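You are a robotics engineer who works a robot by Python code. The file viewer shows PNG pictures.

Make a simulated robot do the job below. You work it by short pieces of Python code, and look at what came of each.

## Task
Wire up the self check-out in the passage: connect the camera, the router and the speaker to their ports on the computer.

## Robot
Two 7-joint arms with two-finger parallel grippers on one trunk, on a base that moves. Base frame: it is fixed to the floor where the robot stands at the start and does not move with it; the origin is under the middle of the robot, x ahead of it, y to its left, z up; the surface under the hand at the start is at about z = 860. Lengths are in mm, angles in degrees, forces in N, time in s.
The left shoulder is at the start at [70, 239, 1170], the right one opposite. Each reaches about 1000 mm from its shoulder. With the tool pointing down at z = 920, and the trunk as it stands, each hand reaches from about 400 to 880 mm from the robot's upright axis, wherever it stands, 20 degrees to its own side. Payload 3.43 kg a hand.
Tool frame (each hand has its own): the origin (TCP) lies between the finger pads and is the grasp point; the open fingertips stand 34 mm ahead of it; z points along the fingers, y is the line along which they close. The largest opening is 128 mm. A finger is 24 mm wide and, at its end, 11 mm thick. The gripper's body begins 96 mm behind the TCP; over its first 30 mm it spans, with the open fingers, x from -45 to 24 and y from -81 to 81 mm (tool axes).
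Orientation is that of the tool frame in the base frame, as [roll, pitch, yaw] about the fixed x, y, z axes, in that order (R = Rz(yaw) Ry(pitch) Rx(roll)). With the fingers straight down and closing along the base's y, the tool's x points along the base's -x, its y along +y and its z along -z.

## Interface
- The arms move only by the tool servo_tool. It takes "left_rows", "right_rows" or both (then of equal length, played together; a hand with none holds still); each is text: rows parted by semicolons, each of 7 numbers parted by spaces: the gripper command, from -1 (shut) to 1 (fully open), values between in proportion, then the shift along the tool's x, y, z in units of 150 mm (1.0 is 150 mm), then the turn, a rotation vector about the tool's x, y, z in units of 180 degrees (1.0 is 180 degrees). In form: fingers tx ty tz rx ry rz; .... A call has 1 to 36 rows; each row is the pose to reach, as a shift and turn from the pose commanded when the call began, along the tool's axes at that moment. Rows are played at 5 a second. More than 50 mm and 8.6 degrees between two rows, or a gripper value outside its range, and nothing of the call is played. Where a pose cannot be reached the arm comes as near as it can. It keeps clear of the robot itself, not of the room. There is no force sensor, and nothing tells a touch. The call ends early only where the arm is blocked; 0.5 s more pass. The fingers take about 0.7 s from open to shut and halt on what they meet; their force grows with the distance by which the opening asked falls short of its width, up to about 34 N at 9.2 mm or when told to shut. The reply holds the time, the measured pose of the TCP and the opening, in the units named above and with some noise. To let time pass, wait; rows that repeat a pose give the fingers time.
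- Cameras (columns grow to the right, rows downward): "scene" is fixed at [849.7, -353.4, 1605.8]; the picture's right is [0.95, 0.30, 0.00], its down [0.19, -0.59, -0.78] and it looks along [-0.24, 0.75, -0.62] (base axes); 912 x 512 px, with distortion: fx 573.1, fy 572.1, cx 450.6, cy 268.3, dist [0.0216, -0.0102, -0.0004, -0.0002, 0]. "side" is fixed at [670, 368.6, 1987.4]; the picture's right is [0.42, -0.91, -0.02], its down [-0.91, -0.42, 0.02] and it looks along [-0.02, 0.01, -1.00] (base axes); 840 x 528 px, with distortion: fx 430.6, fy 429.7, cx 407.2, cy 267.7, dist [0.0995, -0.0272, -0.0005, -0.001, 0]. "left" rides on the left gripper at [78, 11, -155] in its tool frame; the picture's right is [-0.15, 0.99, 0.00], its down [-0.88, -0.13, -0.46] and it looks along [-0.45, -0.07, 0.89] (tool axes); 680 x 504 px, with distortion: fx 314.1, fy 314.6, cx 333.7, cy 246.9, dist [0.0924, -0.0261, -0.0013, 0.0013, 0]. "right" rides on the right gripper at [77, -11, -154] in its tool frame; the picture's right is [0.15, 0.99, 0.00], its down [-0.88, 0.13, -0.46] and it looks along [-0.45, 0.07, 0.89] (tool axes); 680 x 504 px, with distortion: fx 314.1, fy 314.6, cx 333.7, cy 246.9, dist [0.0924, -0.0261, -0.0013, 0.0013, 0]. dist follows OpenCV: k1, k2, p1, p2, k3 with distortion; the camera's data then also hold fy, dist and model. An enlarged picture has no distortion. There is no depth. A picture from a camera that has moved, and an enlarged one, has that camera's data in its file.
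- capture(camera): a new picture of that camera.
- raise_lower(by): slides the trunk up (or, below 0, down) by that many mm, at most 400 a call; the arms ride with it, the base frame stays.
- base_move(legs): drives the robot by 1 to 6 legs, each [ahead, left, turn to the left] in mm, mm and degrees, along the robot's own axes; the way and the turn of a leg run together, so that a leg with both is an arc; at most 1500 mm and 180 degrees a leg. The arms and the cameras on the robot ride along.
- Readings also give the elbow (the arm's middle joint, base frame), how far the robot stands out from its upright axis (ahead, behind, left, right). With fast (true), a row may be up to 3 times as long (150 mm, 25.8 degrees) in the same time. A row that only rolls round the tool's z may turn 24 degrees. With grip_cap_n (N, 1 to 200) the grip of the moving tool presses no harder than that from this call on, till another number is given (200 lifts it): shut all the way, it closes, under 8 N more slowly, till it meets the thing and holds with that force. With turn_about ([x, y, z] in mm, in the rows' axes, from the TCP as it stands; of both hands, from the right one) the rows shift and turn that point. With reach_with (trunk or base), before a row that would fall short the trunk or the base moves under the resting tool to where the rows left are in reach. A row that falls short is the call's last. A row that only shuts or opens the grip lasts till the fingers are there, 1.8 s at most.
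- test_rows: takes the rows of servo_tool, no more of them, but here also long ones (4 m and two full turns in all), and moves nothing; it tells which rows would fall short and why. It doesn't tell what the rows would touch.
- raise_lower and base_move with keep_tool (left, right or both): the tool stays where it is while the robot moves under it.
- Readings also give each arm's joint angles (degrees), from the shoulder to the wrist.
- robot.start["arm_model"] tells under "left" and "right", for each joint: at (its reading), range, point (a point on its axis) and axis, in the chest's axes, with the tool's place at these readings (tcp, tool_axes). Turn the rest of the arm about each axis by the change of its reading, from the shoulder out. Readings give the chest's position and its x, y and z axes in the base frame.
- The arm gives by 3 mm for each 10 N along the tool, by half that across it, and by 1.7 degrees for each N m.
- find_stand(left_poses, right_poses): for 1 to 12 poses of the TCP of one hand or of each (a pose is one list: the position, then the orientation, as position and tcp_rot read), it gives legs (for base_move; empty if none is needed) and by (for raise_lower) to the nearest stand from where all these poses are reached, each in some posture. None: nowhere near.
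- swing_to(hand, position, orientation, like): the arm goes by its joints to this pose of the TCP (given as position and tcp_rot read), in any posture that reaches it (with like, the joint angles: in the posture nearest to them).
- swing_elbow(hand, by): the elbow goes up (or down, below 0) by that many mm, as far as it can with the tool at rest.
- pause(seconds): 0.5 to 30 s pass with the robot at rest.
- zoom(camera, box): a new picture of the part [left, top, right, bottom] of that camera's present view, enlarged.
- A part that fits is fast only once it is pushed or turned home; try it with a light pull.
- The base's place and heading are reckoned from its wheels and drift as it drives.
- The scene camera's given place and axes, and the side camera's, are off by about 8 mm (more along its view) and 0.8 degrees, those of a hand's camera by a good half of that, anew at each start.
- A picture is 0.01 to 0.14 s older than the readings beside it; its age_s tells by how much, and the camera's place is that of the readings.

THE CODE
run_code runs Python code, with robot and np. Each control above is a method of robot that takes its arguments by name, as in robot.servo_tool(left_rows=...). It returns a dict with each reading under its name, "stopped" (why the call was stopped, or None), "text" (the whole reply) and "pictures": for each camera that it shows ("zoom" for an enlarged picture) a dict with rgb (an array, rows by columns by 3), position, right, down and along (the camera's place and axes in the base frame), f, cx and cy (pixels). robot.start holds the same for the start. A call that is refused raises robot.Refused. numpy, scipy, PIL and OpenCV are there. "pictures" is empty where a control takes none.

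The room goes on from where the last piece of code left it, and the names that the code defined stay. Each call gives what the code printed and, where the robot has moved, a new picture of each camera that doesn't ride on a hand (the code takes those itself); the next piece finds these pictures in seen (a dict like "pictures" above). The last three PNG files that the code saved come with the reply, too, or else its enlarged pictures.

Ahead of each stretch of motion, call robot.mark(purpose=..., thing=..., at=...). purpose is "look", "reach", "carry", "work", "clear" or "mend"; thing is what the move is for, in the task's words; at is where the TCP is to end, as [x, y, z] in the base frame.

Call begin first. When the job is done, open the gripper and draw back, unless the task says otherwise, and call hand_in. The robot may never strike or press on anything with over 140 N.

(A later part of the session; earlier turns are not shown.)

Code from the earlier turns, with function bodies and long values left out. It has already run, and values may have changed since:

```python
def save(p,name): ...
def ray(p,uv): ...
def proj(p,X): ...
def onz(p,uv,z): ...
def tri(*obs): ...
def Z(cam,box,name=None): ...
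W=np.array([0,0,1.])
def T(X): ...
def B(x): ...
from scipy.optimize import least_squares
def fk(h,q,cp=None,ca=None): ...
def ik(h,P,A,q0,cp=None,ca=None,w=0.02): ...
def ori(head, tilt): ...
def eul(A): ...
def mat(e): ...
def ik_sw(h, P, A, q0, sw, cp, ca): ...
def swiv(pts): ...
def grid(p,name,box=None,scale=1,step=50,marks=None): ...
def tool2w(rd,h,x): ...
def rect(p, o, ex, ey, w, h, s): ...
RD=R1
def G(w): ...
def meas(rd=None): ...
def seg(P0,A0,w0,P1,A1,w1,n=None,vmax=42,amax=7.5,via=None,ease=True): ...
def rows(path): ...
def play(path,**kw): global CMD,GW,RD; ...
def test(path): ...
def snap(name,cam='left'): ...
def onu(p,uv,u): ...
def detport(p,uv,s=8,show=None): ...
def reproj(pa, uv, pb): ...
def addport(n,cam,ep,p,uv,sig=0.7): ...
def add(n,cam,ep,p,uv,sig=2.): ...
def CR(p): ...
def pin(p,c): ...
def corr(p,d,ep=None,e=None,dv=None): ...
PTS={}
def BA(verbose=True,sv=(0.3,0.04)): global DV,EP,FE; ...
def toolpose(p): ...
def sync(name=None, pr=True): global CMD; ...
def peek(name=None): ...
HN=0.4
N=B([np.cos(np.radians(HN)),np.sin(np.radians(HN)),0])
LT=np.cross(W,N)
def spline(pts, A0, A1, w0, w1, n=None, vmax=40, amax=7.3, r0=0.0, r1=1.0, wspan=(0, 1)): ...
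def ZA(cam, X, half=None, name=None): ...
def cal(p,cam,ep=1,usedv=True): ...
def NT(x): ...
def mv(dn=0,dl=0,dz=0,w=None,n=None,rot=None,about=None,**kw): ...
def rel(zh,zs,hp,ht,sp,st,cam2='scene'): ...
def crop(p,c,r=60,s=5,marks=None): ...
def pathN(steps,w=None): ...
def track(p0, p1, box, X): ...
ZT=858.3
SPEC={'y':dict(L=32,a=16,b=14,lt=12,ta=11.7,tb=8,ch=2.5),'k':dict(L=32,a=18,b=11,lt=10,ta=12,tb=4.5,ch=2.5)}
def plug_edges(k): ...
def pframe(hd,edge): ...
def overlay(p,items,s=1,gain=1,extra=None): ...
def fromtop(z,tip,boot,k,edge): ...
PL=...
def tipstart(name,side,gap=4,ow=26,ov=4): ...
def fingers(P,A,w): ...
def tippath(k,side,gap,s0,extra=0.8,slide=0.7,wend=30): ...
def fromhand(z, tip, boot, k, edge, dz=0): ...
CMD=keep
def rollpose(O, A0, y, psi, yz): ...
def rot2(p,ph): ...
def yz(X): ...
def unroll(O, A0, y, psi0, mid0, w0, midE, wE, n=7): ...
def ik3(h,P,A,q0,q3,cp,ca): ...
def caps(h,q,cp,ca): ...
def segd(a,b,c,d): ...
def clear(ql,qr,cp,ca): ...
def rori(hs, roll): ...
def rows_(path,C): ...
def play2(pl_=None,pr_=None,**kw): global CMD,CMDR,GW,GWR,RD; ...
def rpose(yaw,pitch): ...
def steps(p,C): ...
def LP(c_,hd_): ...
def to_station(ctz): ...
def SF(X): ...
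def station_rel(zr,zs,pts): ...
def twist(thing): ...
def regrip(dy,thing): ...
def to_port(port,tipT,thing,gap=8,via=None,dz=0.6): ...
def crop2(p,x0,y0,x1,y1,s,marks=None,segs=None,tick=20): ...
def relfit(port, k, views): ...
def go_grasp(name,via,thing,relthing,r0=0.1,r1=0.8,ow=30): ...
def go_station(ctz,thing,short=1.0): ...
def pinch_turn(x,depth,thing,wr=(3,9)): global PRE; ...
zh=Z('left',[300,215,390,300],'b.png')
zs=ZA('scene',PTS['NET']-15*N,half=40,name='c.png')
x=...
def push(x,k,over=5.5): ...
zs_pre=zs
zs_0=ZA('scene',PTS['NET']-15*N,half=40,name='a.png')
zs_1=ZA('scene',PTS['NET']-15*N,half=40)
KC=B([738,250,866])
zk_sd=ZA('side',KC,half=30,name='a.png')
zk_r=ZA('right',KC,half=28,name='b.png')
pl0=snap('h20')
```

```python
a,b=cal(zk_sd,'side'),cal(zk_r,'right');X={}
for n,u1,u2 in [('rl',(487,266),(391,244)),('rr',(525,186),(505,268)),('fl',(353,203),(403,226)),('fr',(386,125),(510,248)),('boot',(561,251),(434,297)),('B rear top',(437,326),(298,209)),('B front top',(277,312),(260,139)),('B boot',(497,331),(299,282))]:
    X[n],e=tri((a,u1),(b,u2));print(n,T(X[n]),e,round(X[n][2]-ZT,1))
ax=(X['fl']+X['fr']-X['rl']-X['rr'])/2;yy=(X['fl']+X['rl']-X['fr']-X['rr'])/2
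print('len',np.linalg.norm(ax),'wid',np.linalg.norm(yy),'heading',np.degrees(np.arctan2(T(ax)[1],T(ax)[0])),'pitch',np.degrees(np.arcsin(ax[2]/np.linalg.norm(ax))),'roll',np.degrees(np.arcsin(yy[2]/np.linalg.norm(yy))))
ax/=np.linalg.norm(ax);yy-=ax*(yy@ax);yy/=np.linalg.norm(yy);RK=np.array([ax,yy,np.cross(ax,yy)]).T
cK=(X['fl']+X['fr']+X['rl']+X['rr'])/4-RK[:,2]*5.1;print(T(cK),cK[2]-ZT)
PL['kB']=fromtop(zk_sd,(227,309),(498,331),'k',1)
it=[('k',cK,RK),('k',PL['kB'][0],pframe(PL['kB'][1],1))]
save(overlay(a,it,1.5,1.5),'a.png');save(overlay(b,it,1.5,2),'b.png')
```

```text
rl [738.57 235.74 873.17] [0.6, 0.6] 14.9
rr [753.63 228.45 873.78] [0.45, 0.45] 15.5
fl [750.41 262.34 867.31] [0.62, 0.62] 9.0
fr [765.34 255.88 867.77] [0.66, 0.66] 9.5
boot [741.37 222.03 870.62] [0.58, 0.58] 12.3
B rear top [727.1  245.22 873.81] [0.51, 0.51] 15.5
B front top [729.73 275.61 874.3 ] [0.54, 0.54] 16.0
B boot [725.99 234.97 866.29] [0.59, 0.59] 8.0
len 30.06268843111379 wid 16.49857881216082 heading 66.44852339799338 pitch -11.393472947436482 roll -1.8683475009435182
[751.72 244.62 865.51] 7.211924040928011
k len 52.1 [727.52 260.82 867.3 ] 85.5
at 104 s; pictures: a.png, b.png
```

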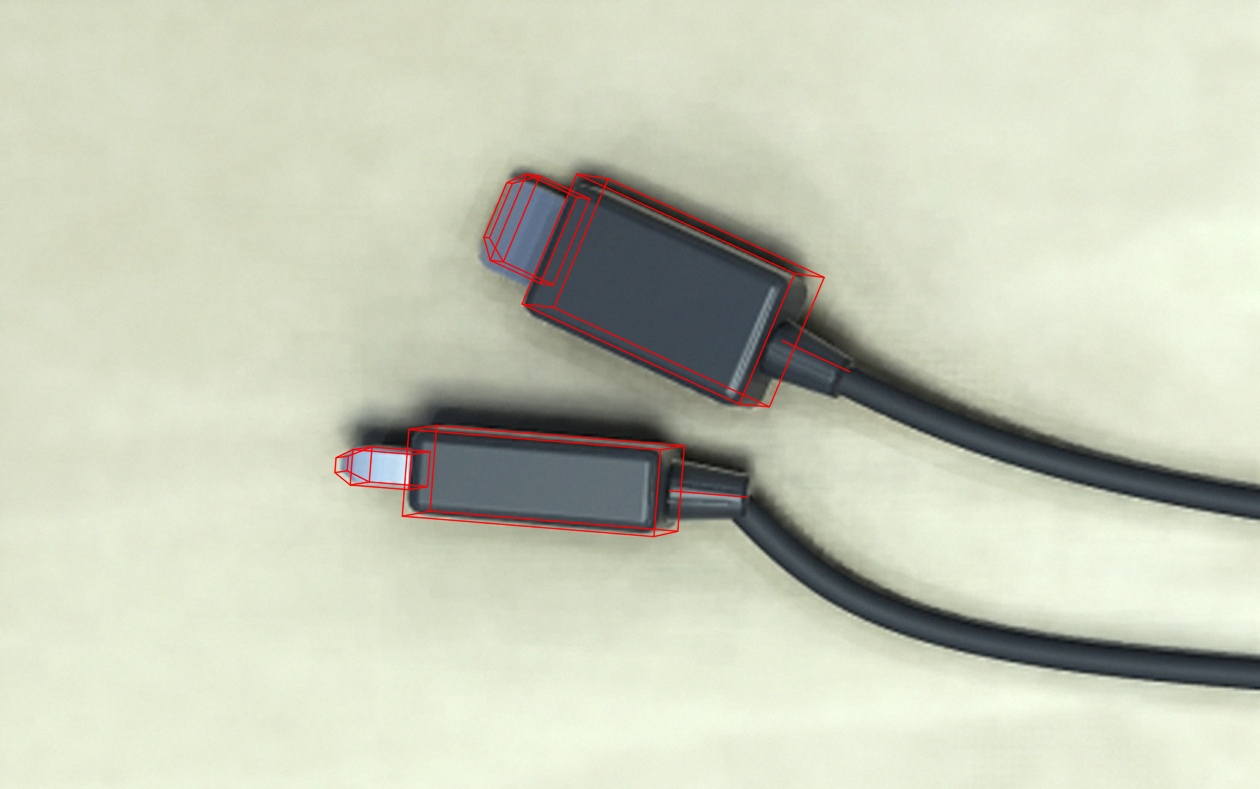

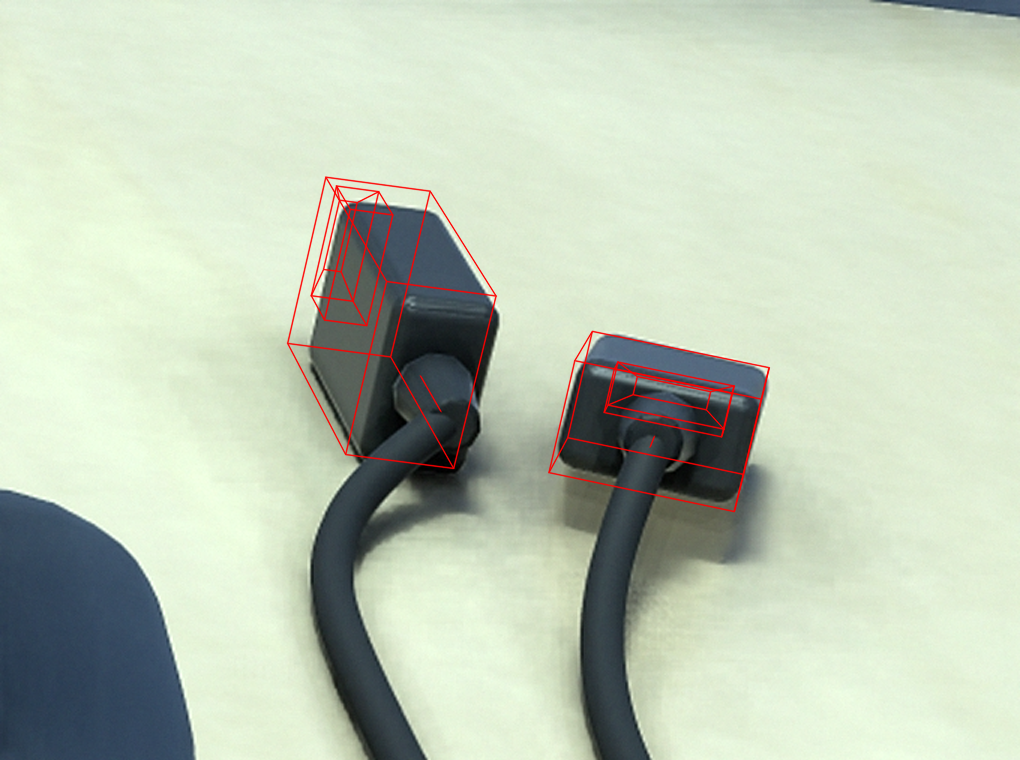

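```python
cK=cK+B([-0.6,0.2,1.4]);hdK=66.4;dK=pframe(hdK,0)[:,0]
PL['kA']=(cK+dK*23,hdK)
go_grasp('kA',[B([800,170,1010])],'camera cable plug','network cable plug in the NETWORK port',ow=24,r1=0.7)
p=peek('h21');zh=Z('left',[265,120,405,265]);zr=ZA('right',KC,half=28,name='b.png')
it=[('k',cK,RK),('k',PL['kB'][0],pframe(PL['kB'][1],1))]
save(overlay(cal(zh,'left'),it,1.6,1.6,[fingers(*toolpose(zh),RD['left_width'])]),'a.png')
g=ZA('scene',PTS['NET']-15*N,half=40,name='c.png')
```

```text
(np.float64(20.00458042865658), np.float64(7.142857142857164))
t 104.3 stopped None n 1 chest z 1170.1
  left [874.71  81.63 931.8 ] err [ 1.21  0.25 -1.48] rot [-0.   0.1  0. ] w 24.0 elb [ 594. -108. 1172.] [ 90.  12.  90.  76. -90. -90. -40.]
  right [ 568.44 -111.3   961.4 ] err [-0.75  0.56  0.83] rot [-0.07  0.07 -0.2 ] w 23.8 elb [ 202. -413.  974.] [ 61. -10. -74.  59. 144. -65.  92.]
t 108.8 stopped None n 20 chest z 1176.2
  left [760.4  264.33 895.2 ] err [ 0.47 -0.66 -0.7 ] rot [-0.  -0.  -0.2] w 24.0 elb [ 623.  -43. 1142.] [ 85.  21.  93.  98. -85. -89.  -6.]
  right [ 568.31 -111.35  961.4 ] err [-0.89  0.52  0.83] rot [-0.08  0.06  0.1 ] w 23.8 elb [ 198. -411.  978.] [ 60. -10. -74.  58. 144. -66.  91.]
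cam-pose minus cmd (T) [ 1.16 -0.88  0.28] [-0.14 -0.06 -0.33]
at 109 s; pictures: scene, side, b.png, a.png, c.png
```

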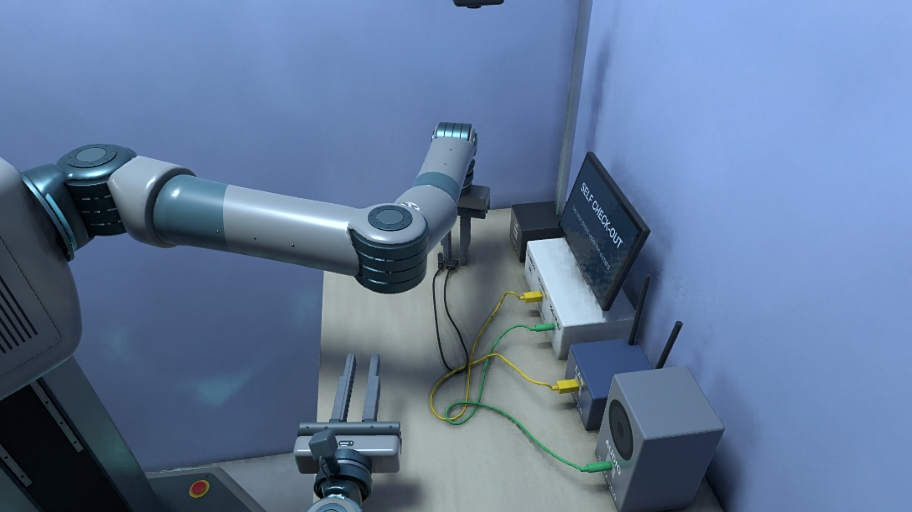

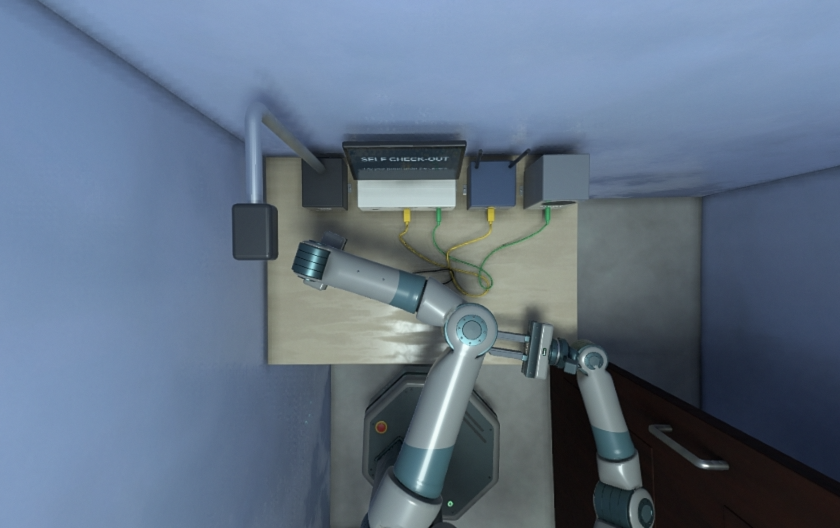

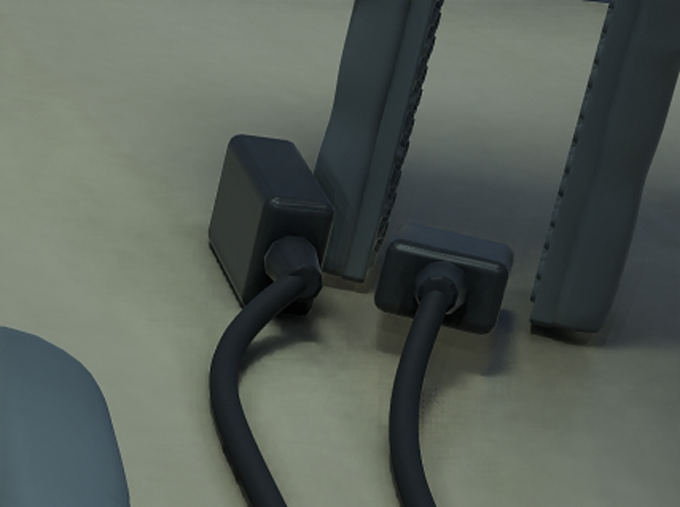

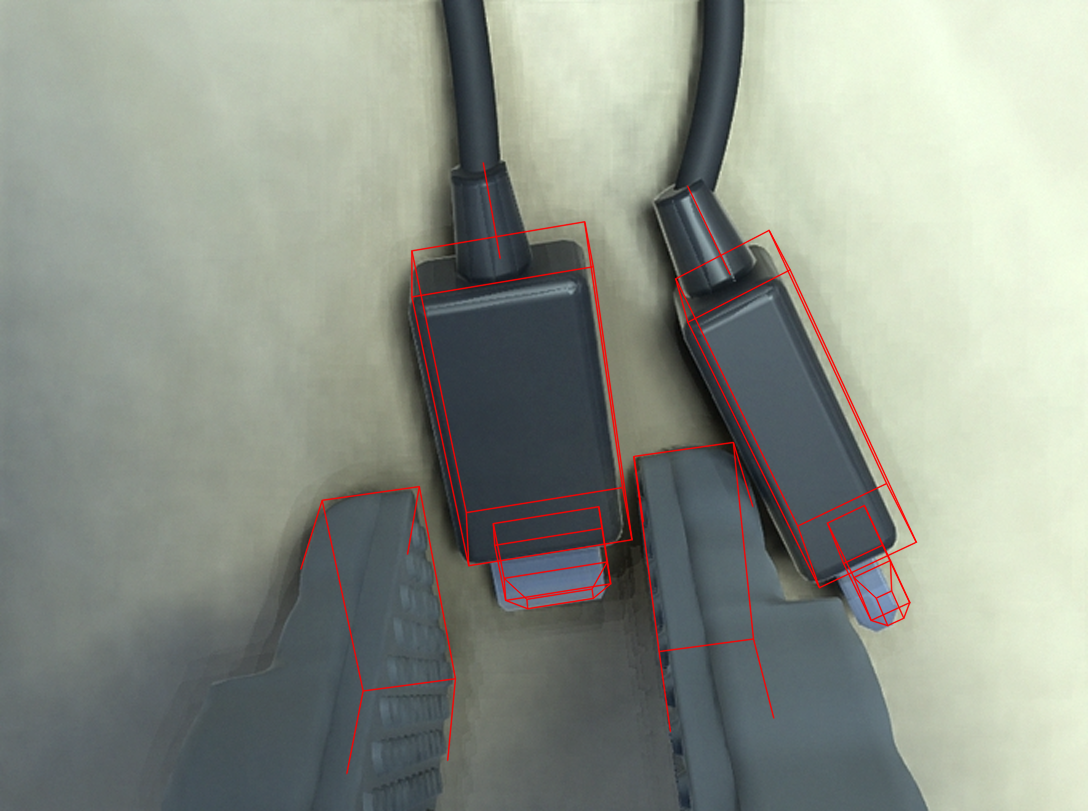

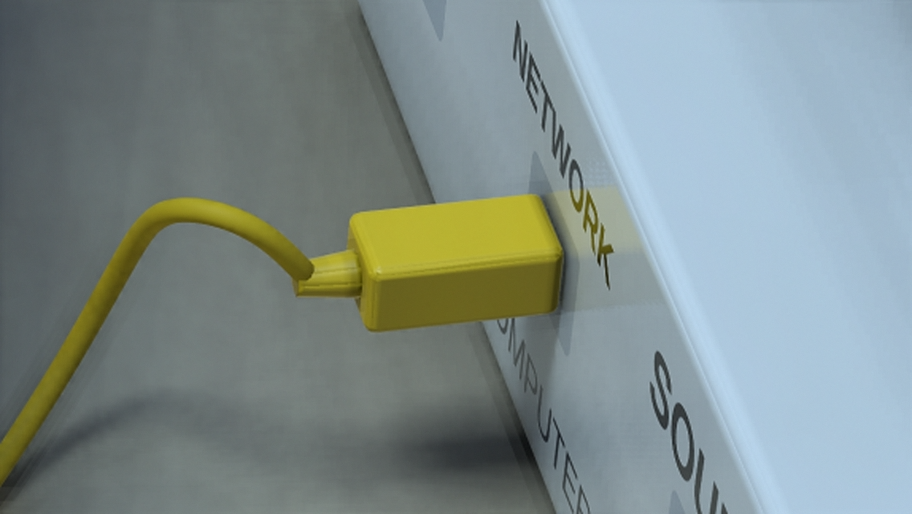

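```python
P0,A0=CMD;P1=P0-dK*22.7+A0[:,1]*0.3
robot.mark(purpose='reach',thing='camera cable plug',at=P1.tolist())
play2(seg(P0,A0,24,P1,A0,24,n=4)+[(P1,A0,0)])
p=peek('h22');zh=Z('left',[275,150,395,295],'a.png');zr=ZA('right',KC,half=28,name='b.png')
```

```text
t 110.4 stopped None n 5 chest z 1175.7
  left [750.6  242.64 896.7 ] err [ 0.03 -1.66  0.8 ] rot [-0.09  0.04 -0.2 ] w 16.9 elb [ 611.  -66. 1145.] [ 86.  18.  93. 101. -86. -89.  -6.]
  right [ 568.35 -111.26  961.5 ] err [-0.84  0.61  0.93] rot [-0.08  0.06 -0.1 ] w 23.8 elb [ 202. -409.  976.] [ 60. -10. -74.  58. 144. -66.  91.]
cam-pose minus cmd (T) [ 0.39 -0.81  1.6 ] [-0.18 -0.01 -0.34]
at 110 s; pictures: scene, side, a.png, b.png
```

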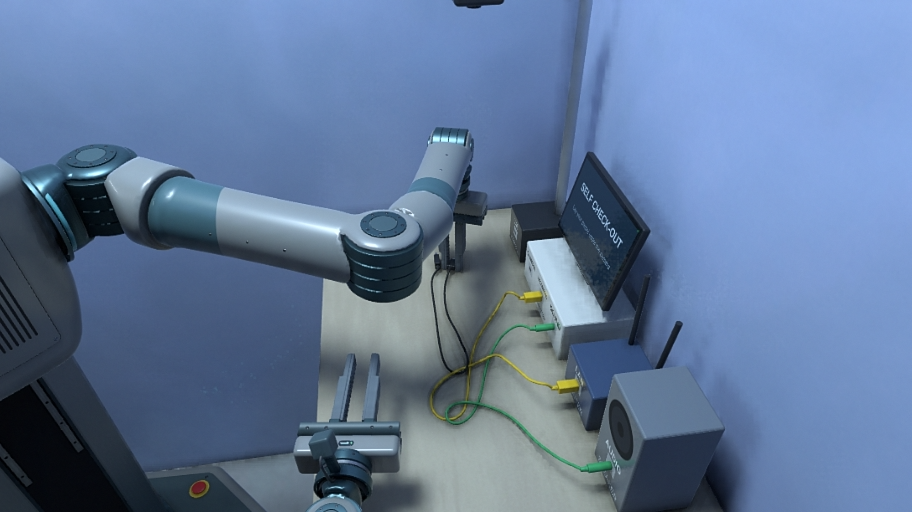

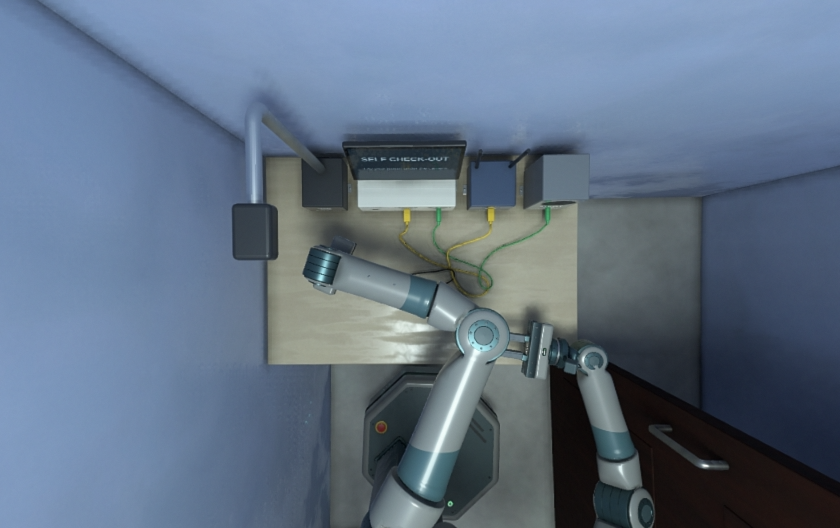

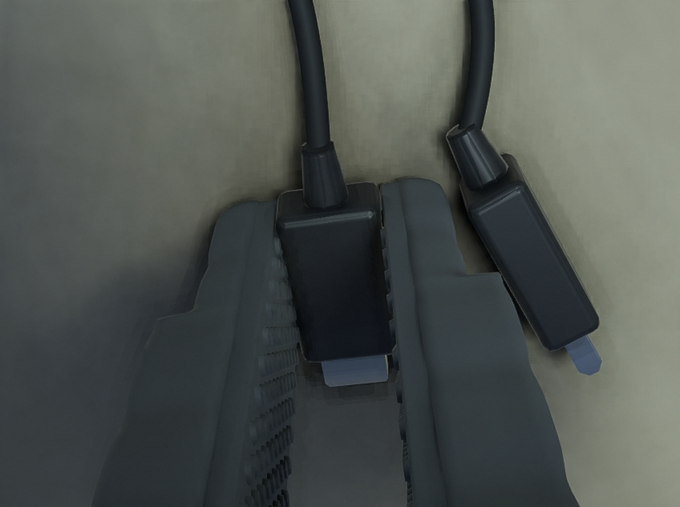

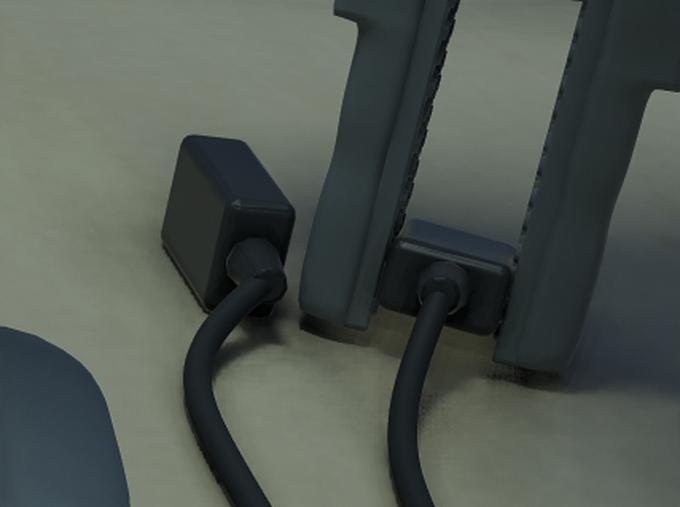

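```python
P0,A0=CMD;A1=ori(HN,11.0);tipK=np.array([-27.3,0,32.7]);P1=PTS['CAM']+W*0.6-7*N-A1@tipK
path=spline([P0,P0+W*65,P1-N*75+W*25,P1-N*40,P1],A0,A1,0,0,r0=0.12,r1=0.9,vmax=28,amax=7.6)
print(steps(path,CMD));test(path)
robot.mark(purpose='carry',thing='camera cable plug to the CAMERA port of the computer',at=P1.tolist())
play2(path)
p=peek('h23');zh=Z('left',[300,205,390,290],'b.png');zs=ZA('scene',PTS['CAM']-15*N,half=40,name='c.png');zr=ZA('right',PTS['CAM']-20*N,half=30,name='a.png')
```

```text
(np.float64(14.971789979866545), np.float64(7.415693923361734))
every row is in reach
t 113.8 stopped None n 15 chest z 1176.1
  left [851.83 160.61 931.5 ] err [ 0.79 -0.31 -1.09] rot [-0.3   0.2  -0.06] w 16.9 elb [ 594. -104. 1156.] [ 87.  12.  88.  92. -78. -87. -57.]
  right [ 568.4  -111.39  961.3 ] err [-0.79  0.47  0.73] rot [-0.08  0.06 -0.1 ] w 23.8 elb [ 200. -410.  980.] [ 60. -10. -74.  58. 143. -66.  91.]
cam-pose minus cmd (T) [ 1.06  0.31 -0.64] [-0.4   0.23 -0.02]
at 114 s; pictures: scene, side, b.png, c.png, a.png
```

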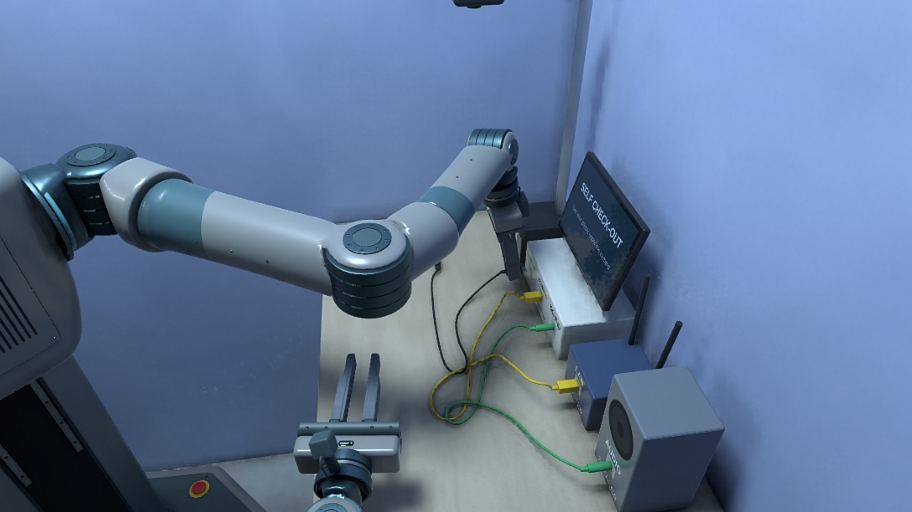

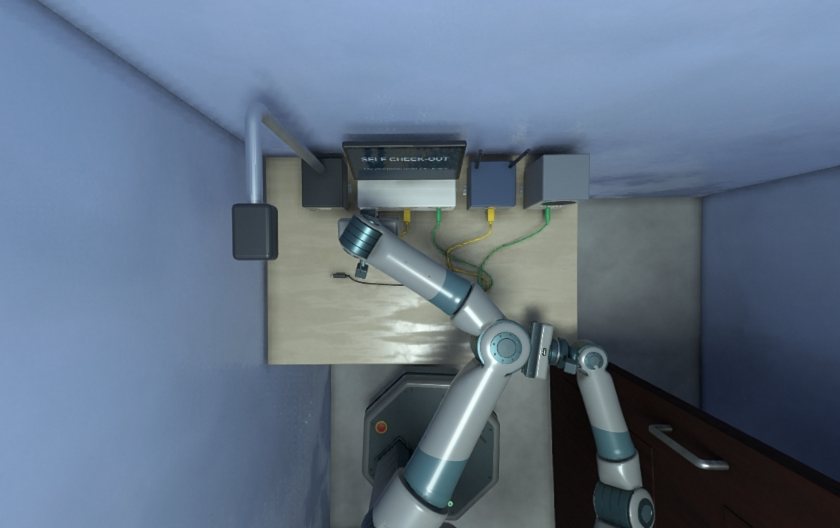

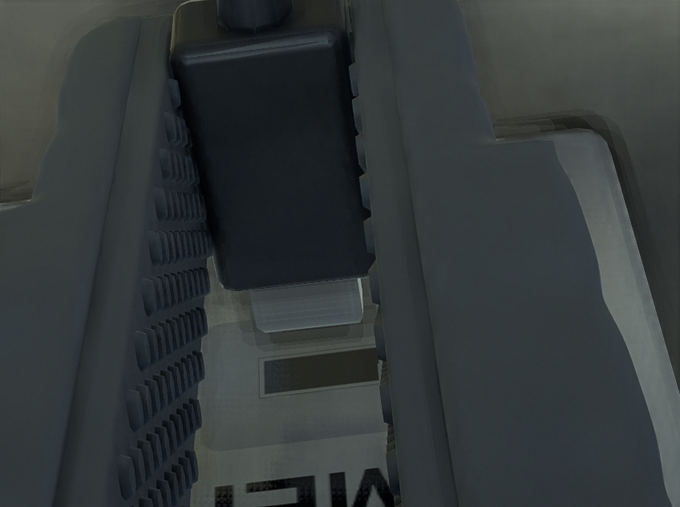

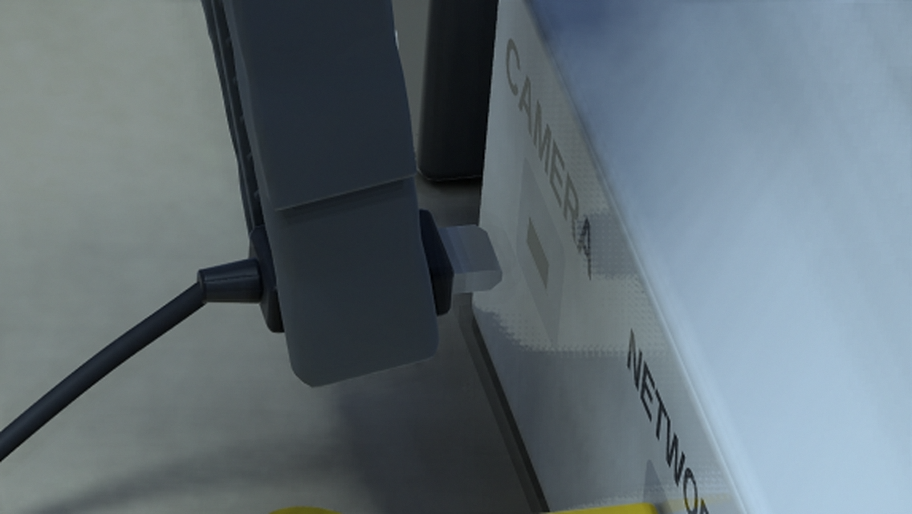

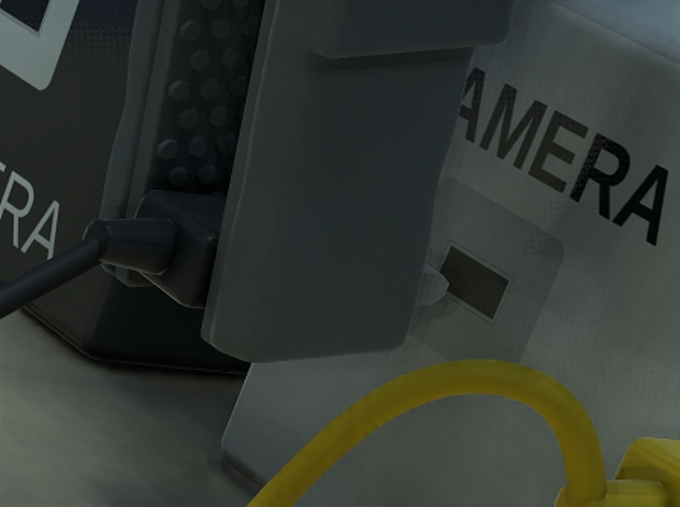

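```python
save(np.hstack([crop2(zh,230,275,390,415,4),crop2(zs,420,190,580,330,4)]),'a.png')
```

```text
at 114 s; pictures: a.png
```

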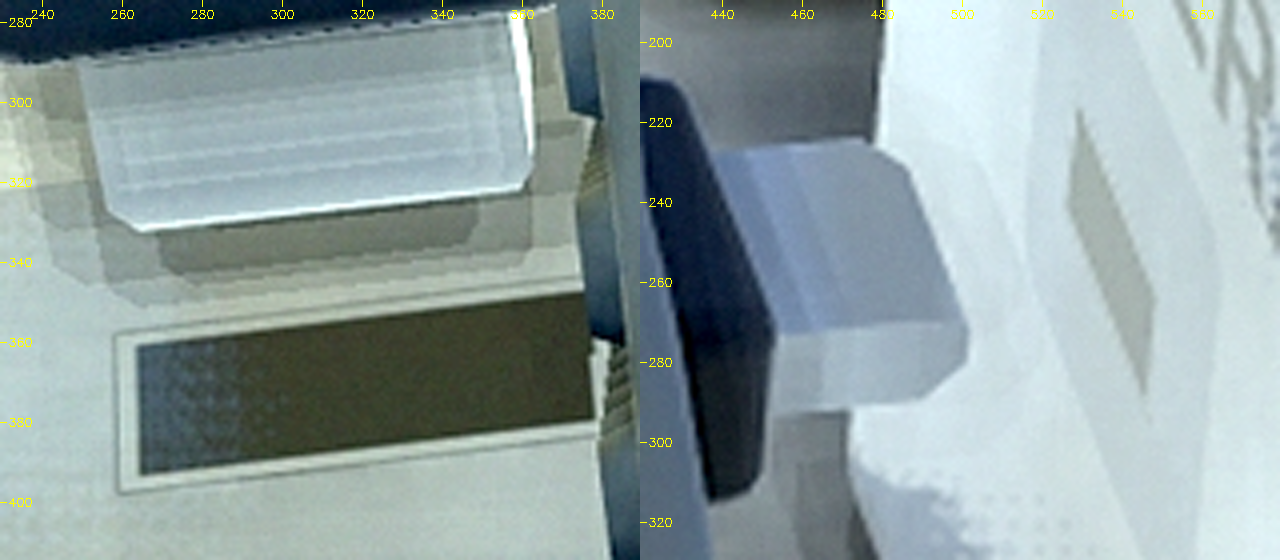

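```python
SPEC['k'].update(ch=1.8,ea=0.7,eb=1.3)
x=relfit('CAM','k',[(zh,'left',{'bn':(263.5,361),'tn':(264.5,393)},{'tn':(256,326.5),'tf':(363,314)}),
   (zs,'scene',{'tf':(529,216),'tn':(548.5,264),'bn':(546,289),'bf':(526,240)},{'tn':(492,269),'tf':(474.5,224),'bn':(490,289)})])
def pitch_of(zs,port,x,ring,boot,L):
    c=cal(zs,'scene');R0=PTS[port]+x[0]*N+x[1]*LT+x[2]*W;sh=np.array(ring)-proj(c,R0)
    s=least_squares(lambda p:proj(c,R0-N*p[0]+W*p[1])+sh-boot,[L,0]);print('length',s.x[0],'nose-down deg',np.degrees(s.x[1]/s.x[0]));return np.degrees(s.x[1]/s.x[0])
pt=pitch_of(zs,'CAM',x,(482.2,256.5),(201,285),50)
```

```text
chamfer ring minus port (N,L,Z) [-9.69 -0.21  0.32] res mm [ 0.03  0.08  0.   -0.01 -0.02 -0.09 -0.01  0.12 -0.03  0.03]
length 48.63537770436763 nose-down deg -0.3472698116433525
at 114 s; pictures: none, as the robot has not moved
```

```python
robot.mark(purpose='work',thing='camera cable plug into the CAMERA port',at=(CMD[0]+18*N).tolist())
zs_pre=zs;D=push(x,'k')
zs_0=ZA('scene',PTS['CAM']-15*N,half=40,name='a.png');zb_=Z('left',[305,215,385,285],'b.png')
print('plug',track(zs_pre,zs_0,(190,240,280,335),PTS['CAM']-45*N))
```

```text
travel to stop 17.888337637410757
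t 115.6 stopped None n 7 chest z 1176.1
  left [869.91 161.84 931.3 ] err [-4.51  0.55 -0.97] rot [-0.11  0.8   0.18] w 16.9 elb [ 601.  -90. 1150.] [ 87.  14.  88.  87. -78. -86. -54.]
  right [ 566.63 -110.68  962.3 ] err [-2.56  1.18  1.73] rot [-0.1   0.01 -0.  ] w 23.8 elb [ 199. -410.  980.] [ 60. -10. -74.  58. 144. -66.  91.]
plug along 16.92 mm, across -0.33 mm, match 0.99
at 116 s; pictures: scene, side, a.png, b.png
```

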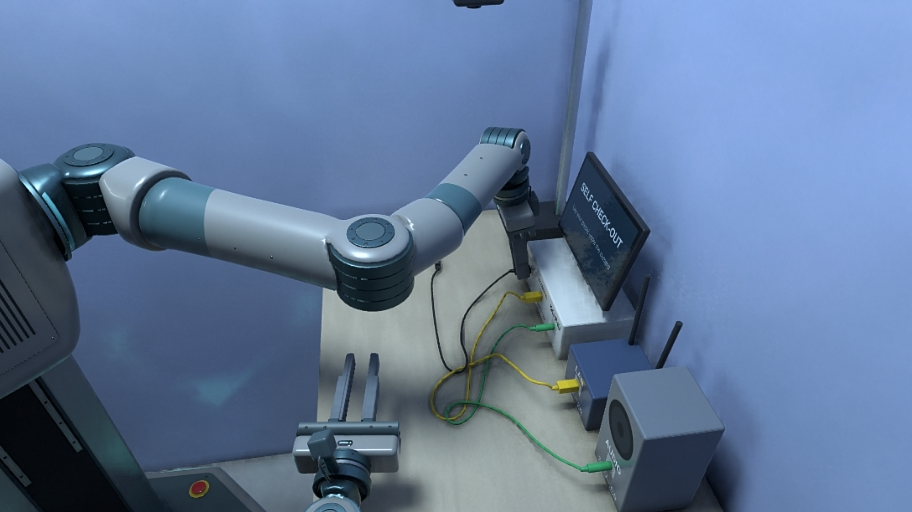

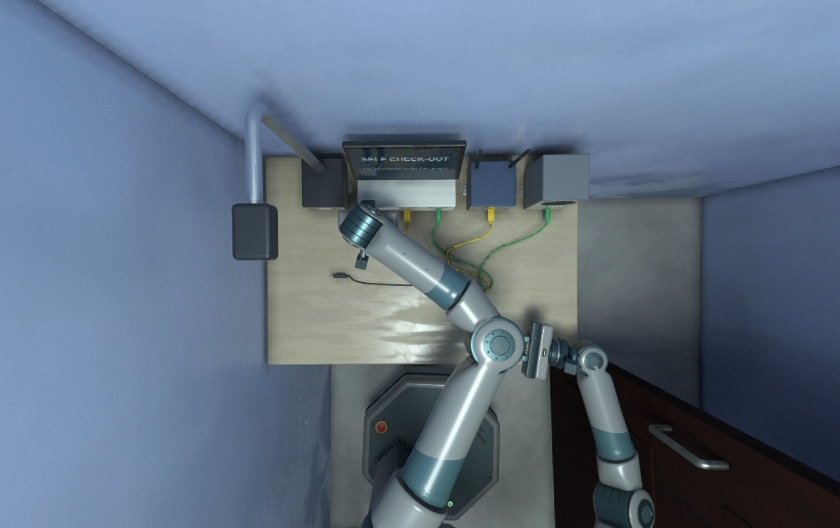

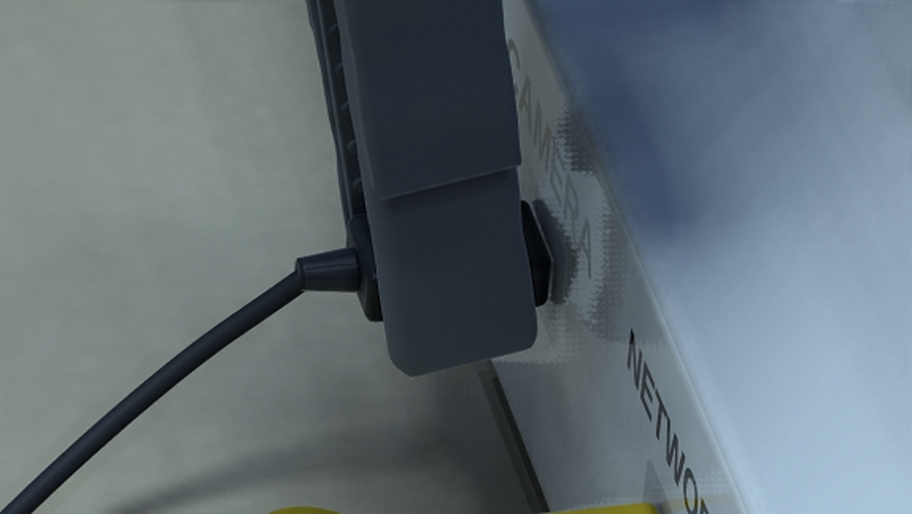

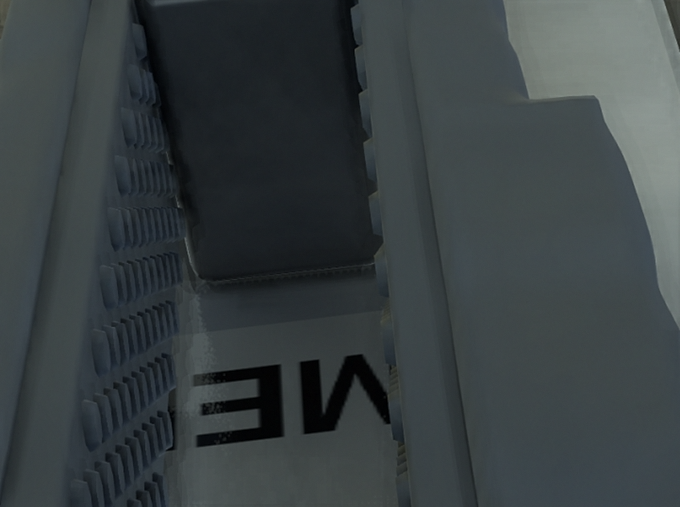

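```python
zc=ZA('scene',PTS['CAM']-3*N,half=20);zb_=Z('left',[315,235,365,275])
c0=cal(zs_pre,'scene')
save(np.hstack([crop2(zs_0,480,170,610,330,5),crop2(zs_pre,380,180,510,340,5)]),'a.png')
save(crop2(zb_,100,100,520,380,2.5),'b.png')
print(proj(c0,PTS['CAM']+N)-proj(c0,PTS['CAM']),proj(c0,PTS['CAM']+LT)-proj(c0,PTS['CAM']),proj(c0,PTS['CAM']+W)-proj(c0,PTS['CAM']))
```

```text
[ 5.74 -0.55] [-1.48 -3.64] [ 0.48 -4.6 ]
at 116 s; pictures: a.png, b.png
```

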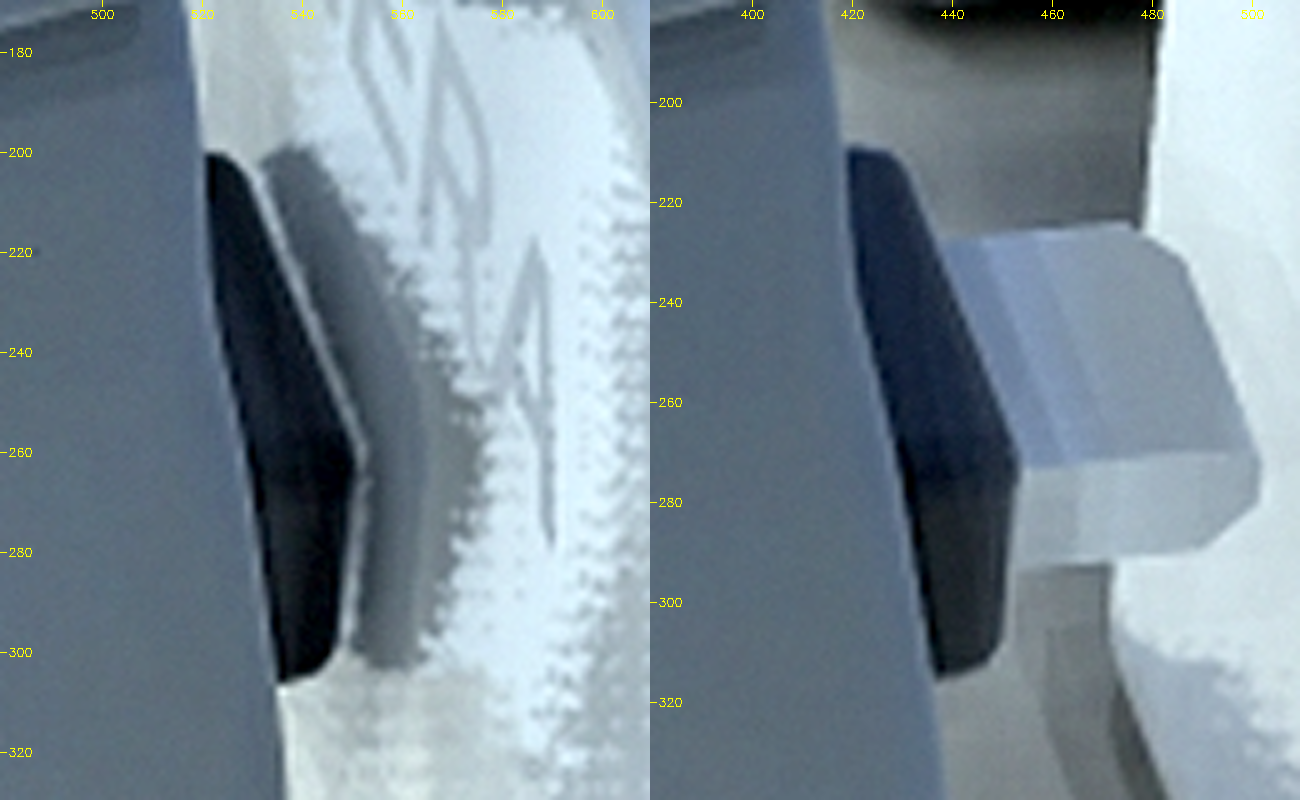

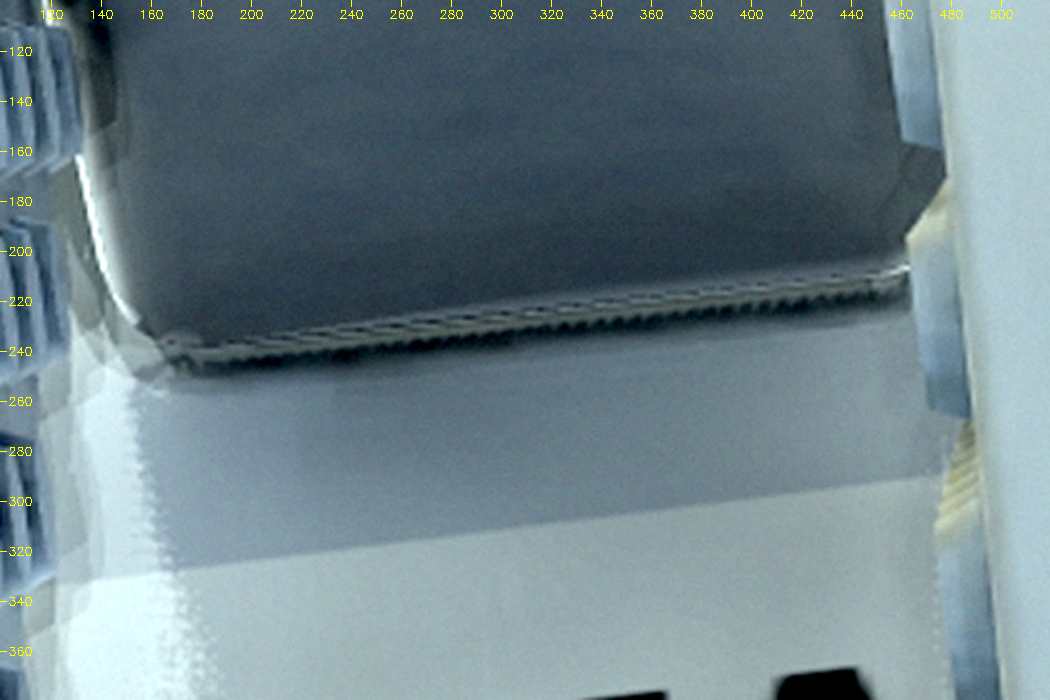

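```python
play2(pathN([(-4.3,0,0),(-7.6,0,0)]))
zs_1=ZA('scene',PTS['CAM']-15*N,half=40)
print('plug',track(zs_0,zs_1,(290,235,378,325),PTS['CAM']-35*N))
zk_sd=ZA('side',PL['kB'][0],half=30,name='a.png');zk_r=ZA('right',PL['kB'][0],half=28,name='b.png');Z('right',[380,190,640,380],'c.png');
```

```text
t 116.4 stopped None n 2 chest z 1175.6
  left [869.42 161.74 930.8 ] err [ 2.6   0.49 -1.47] rot [ 0.2  -0.1   0.14] w 16.9 elb [ 597. -100. 1154.] [ 87.  14.  88.  89. -77. -86. -55.]
  right [ 568.5  -110.22  962.5 ] err [-0.7   1.64  1.93] rot [-0.16  0.12 -0.2 ] w 23.8 elb [ 199. -411.  978.] [ 60. -10. -74.  58. 143. -66.  91.]
plug along -0.10 mm, across 0.61 mm, match 1.00
at 116 s; pictures: scene, side, a.png, b.png, c.png
```

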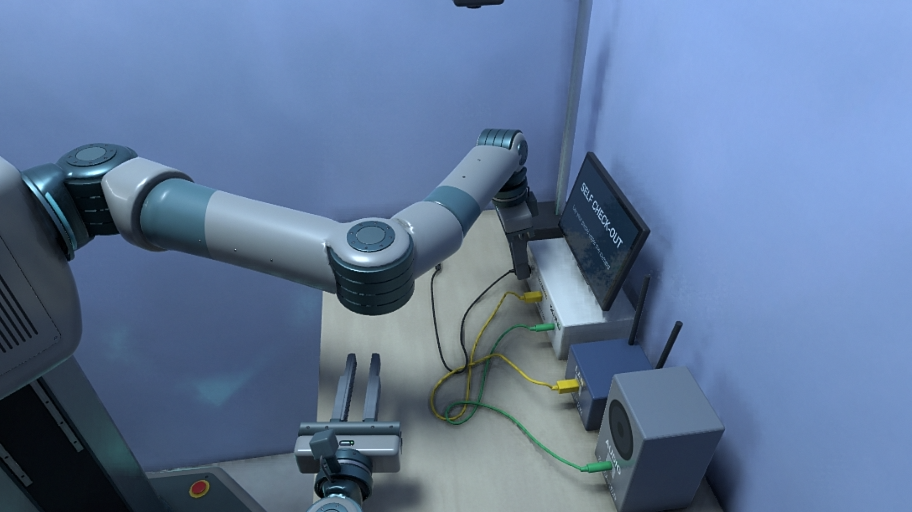

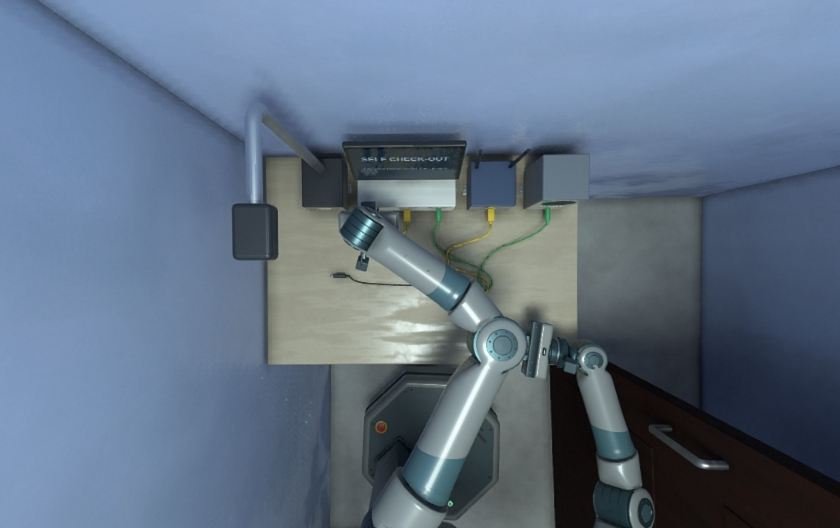

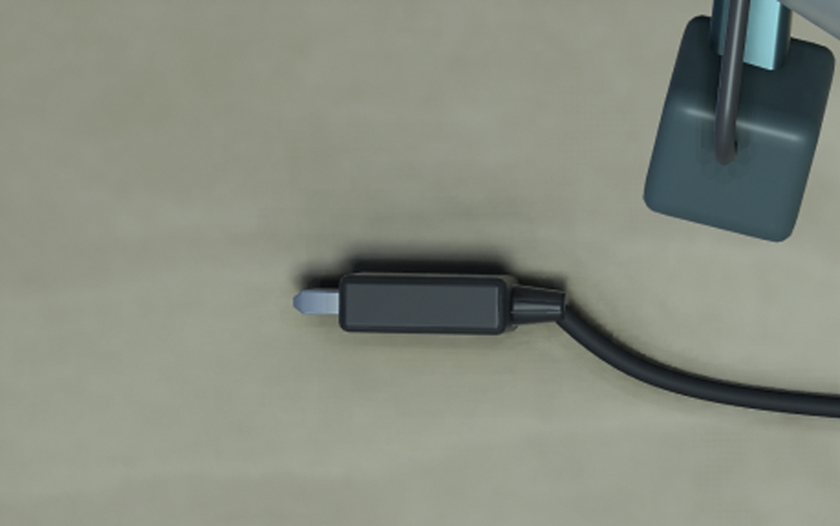

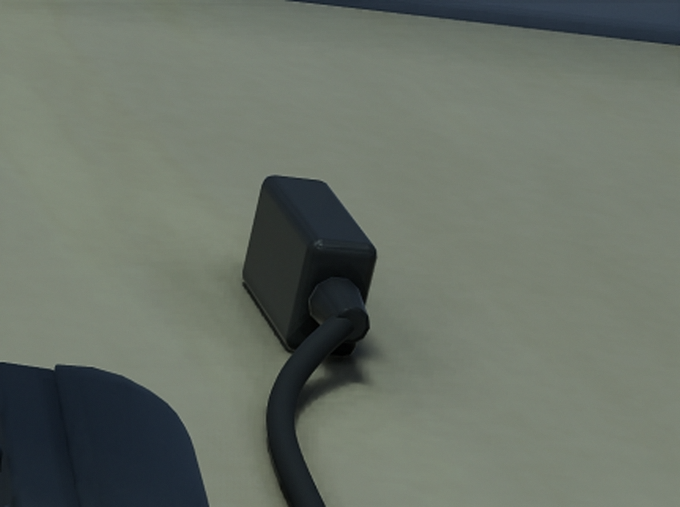

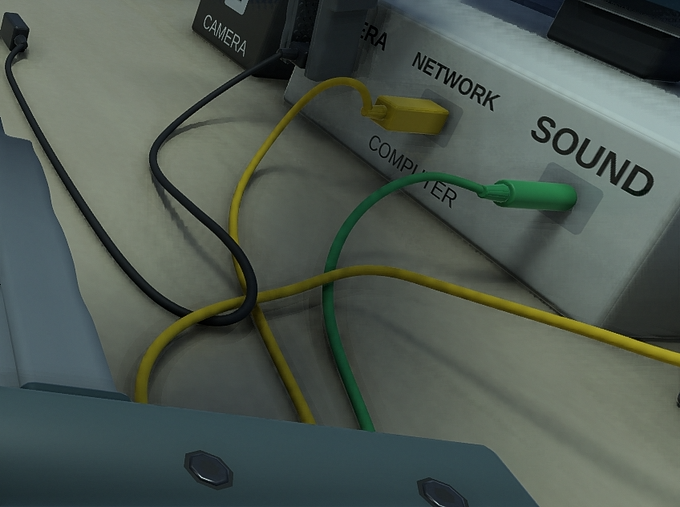

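```python
SPEC['k'].update(L=31.6,lt=9.2)
PL['kB']=fromtop(zk_sd,(293,302),(566,305),'k',1)
go_grasp('kB',[B([780,210,1000])],'camera cable, second plug','camera cable plug in the CAMERA port',ow=30,r0=0.08,r1=0.85)
p=peek('h24');zh=Z('left',[275,150,395,295],'a.png');g=ZA('scene',PTS['CAM']-15*N,half=40,name='b.png')
```

```text
k len 52.3 [720.19 258.91 867.3 ] 89.5
(np.float64(16.54353534630257), np.float64(7.201057686037828))
t 117.0 stopped None n 1 chest z 1176.0
  left [866.44 159.59 932.1 ] err [-0.37 -1.66 -0.17] rot [ 0.2  -0.1   0.14] w 30.0 elb [ 597.  -98. 1154.] [ 87.  13.  88.  89. -77. -86. -55.]
  right [ 567.11 -111.79  961.7 ] err [-2.08  0.08  1.13] rot [-0.08  0.06 -0.2 ] w 23.8 elb [ 202. -413.  976.] [ 60. -10. -74.  58. 143. -66.  91.]
t 121.8 stopped None n 21 chest z 1172.5
  left [720.05 256.86 894.6 ] err [-0.14 -1.05 -1.3 ] rot [0.   0.2  0.07] w 30.0 elb [ 616.  -65. 1143.] [ 86.  18.  93. 106. -85. -90.  12.]
  right [ 567.03 -110.54  962.1 ] err [-2.16  1.33  1.53] rot [-0.08  0.06  0.  ] w 23.8 elb [ 202. -413.  979.] [ 61. -10. -74.  58. 144. -65.  92.]
cam-pose minus cmd (T) [-0.39 -2.07 -0.55] [0.06 0.15 0.  ]
at 122 s; pictures: scene, side, a.png, b.png
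```

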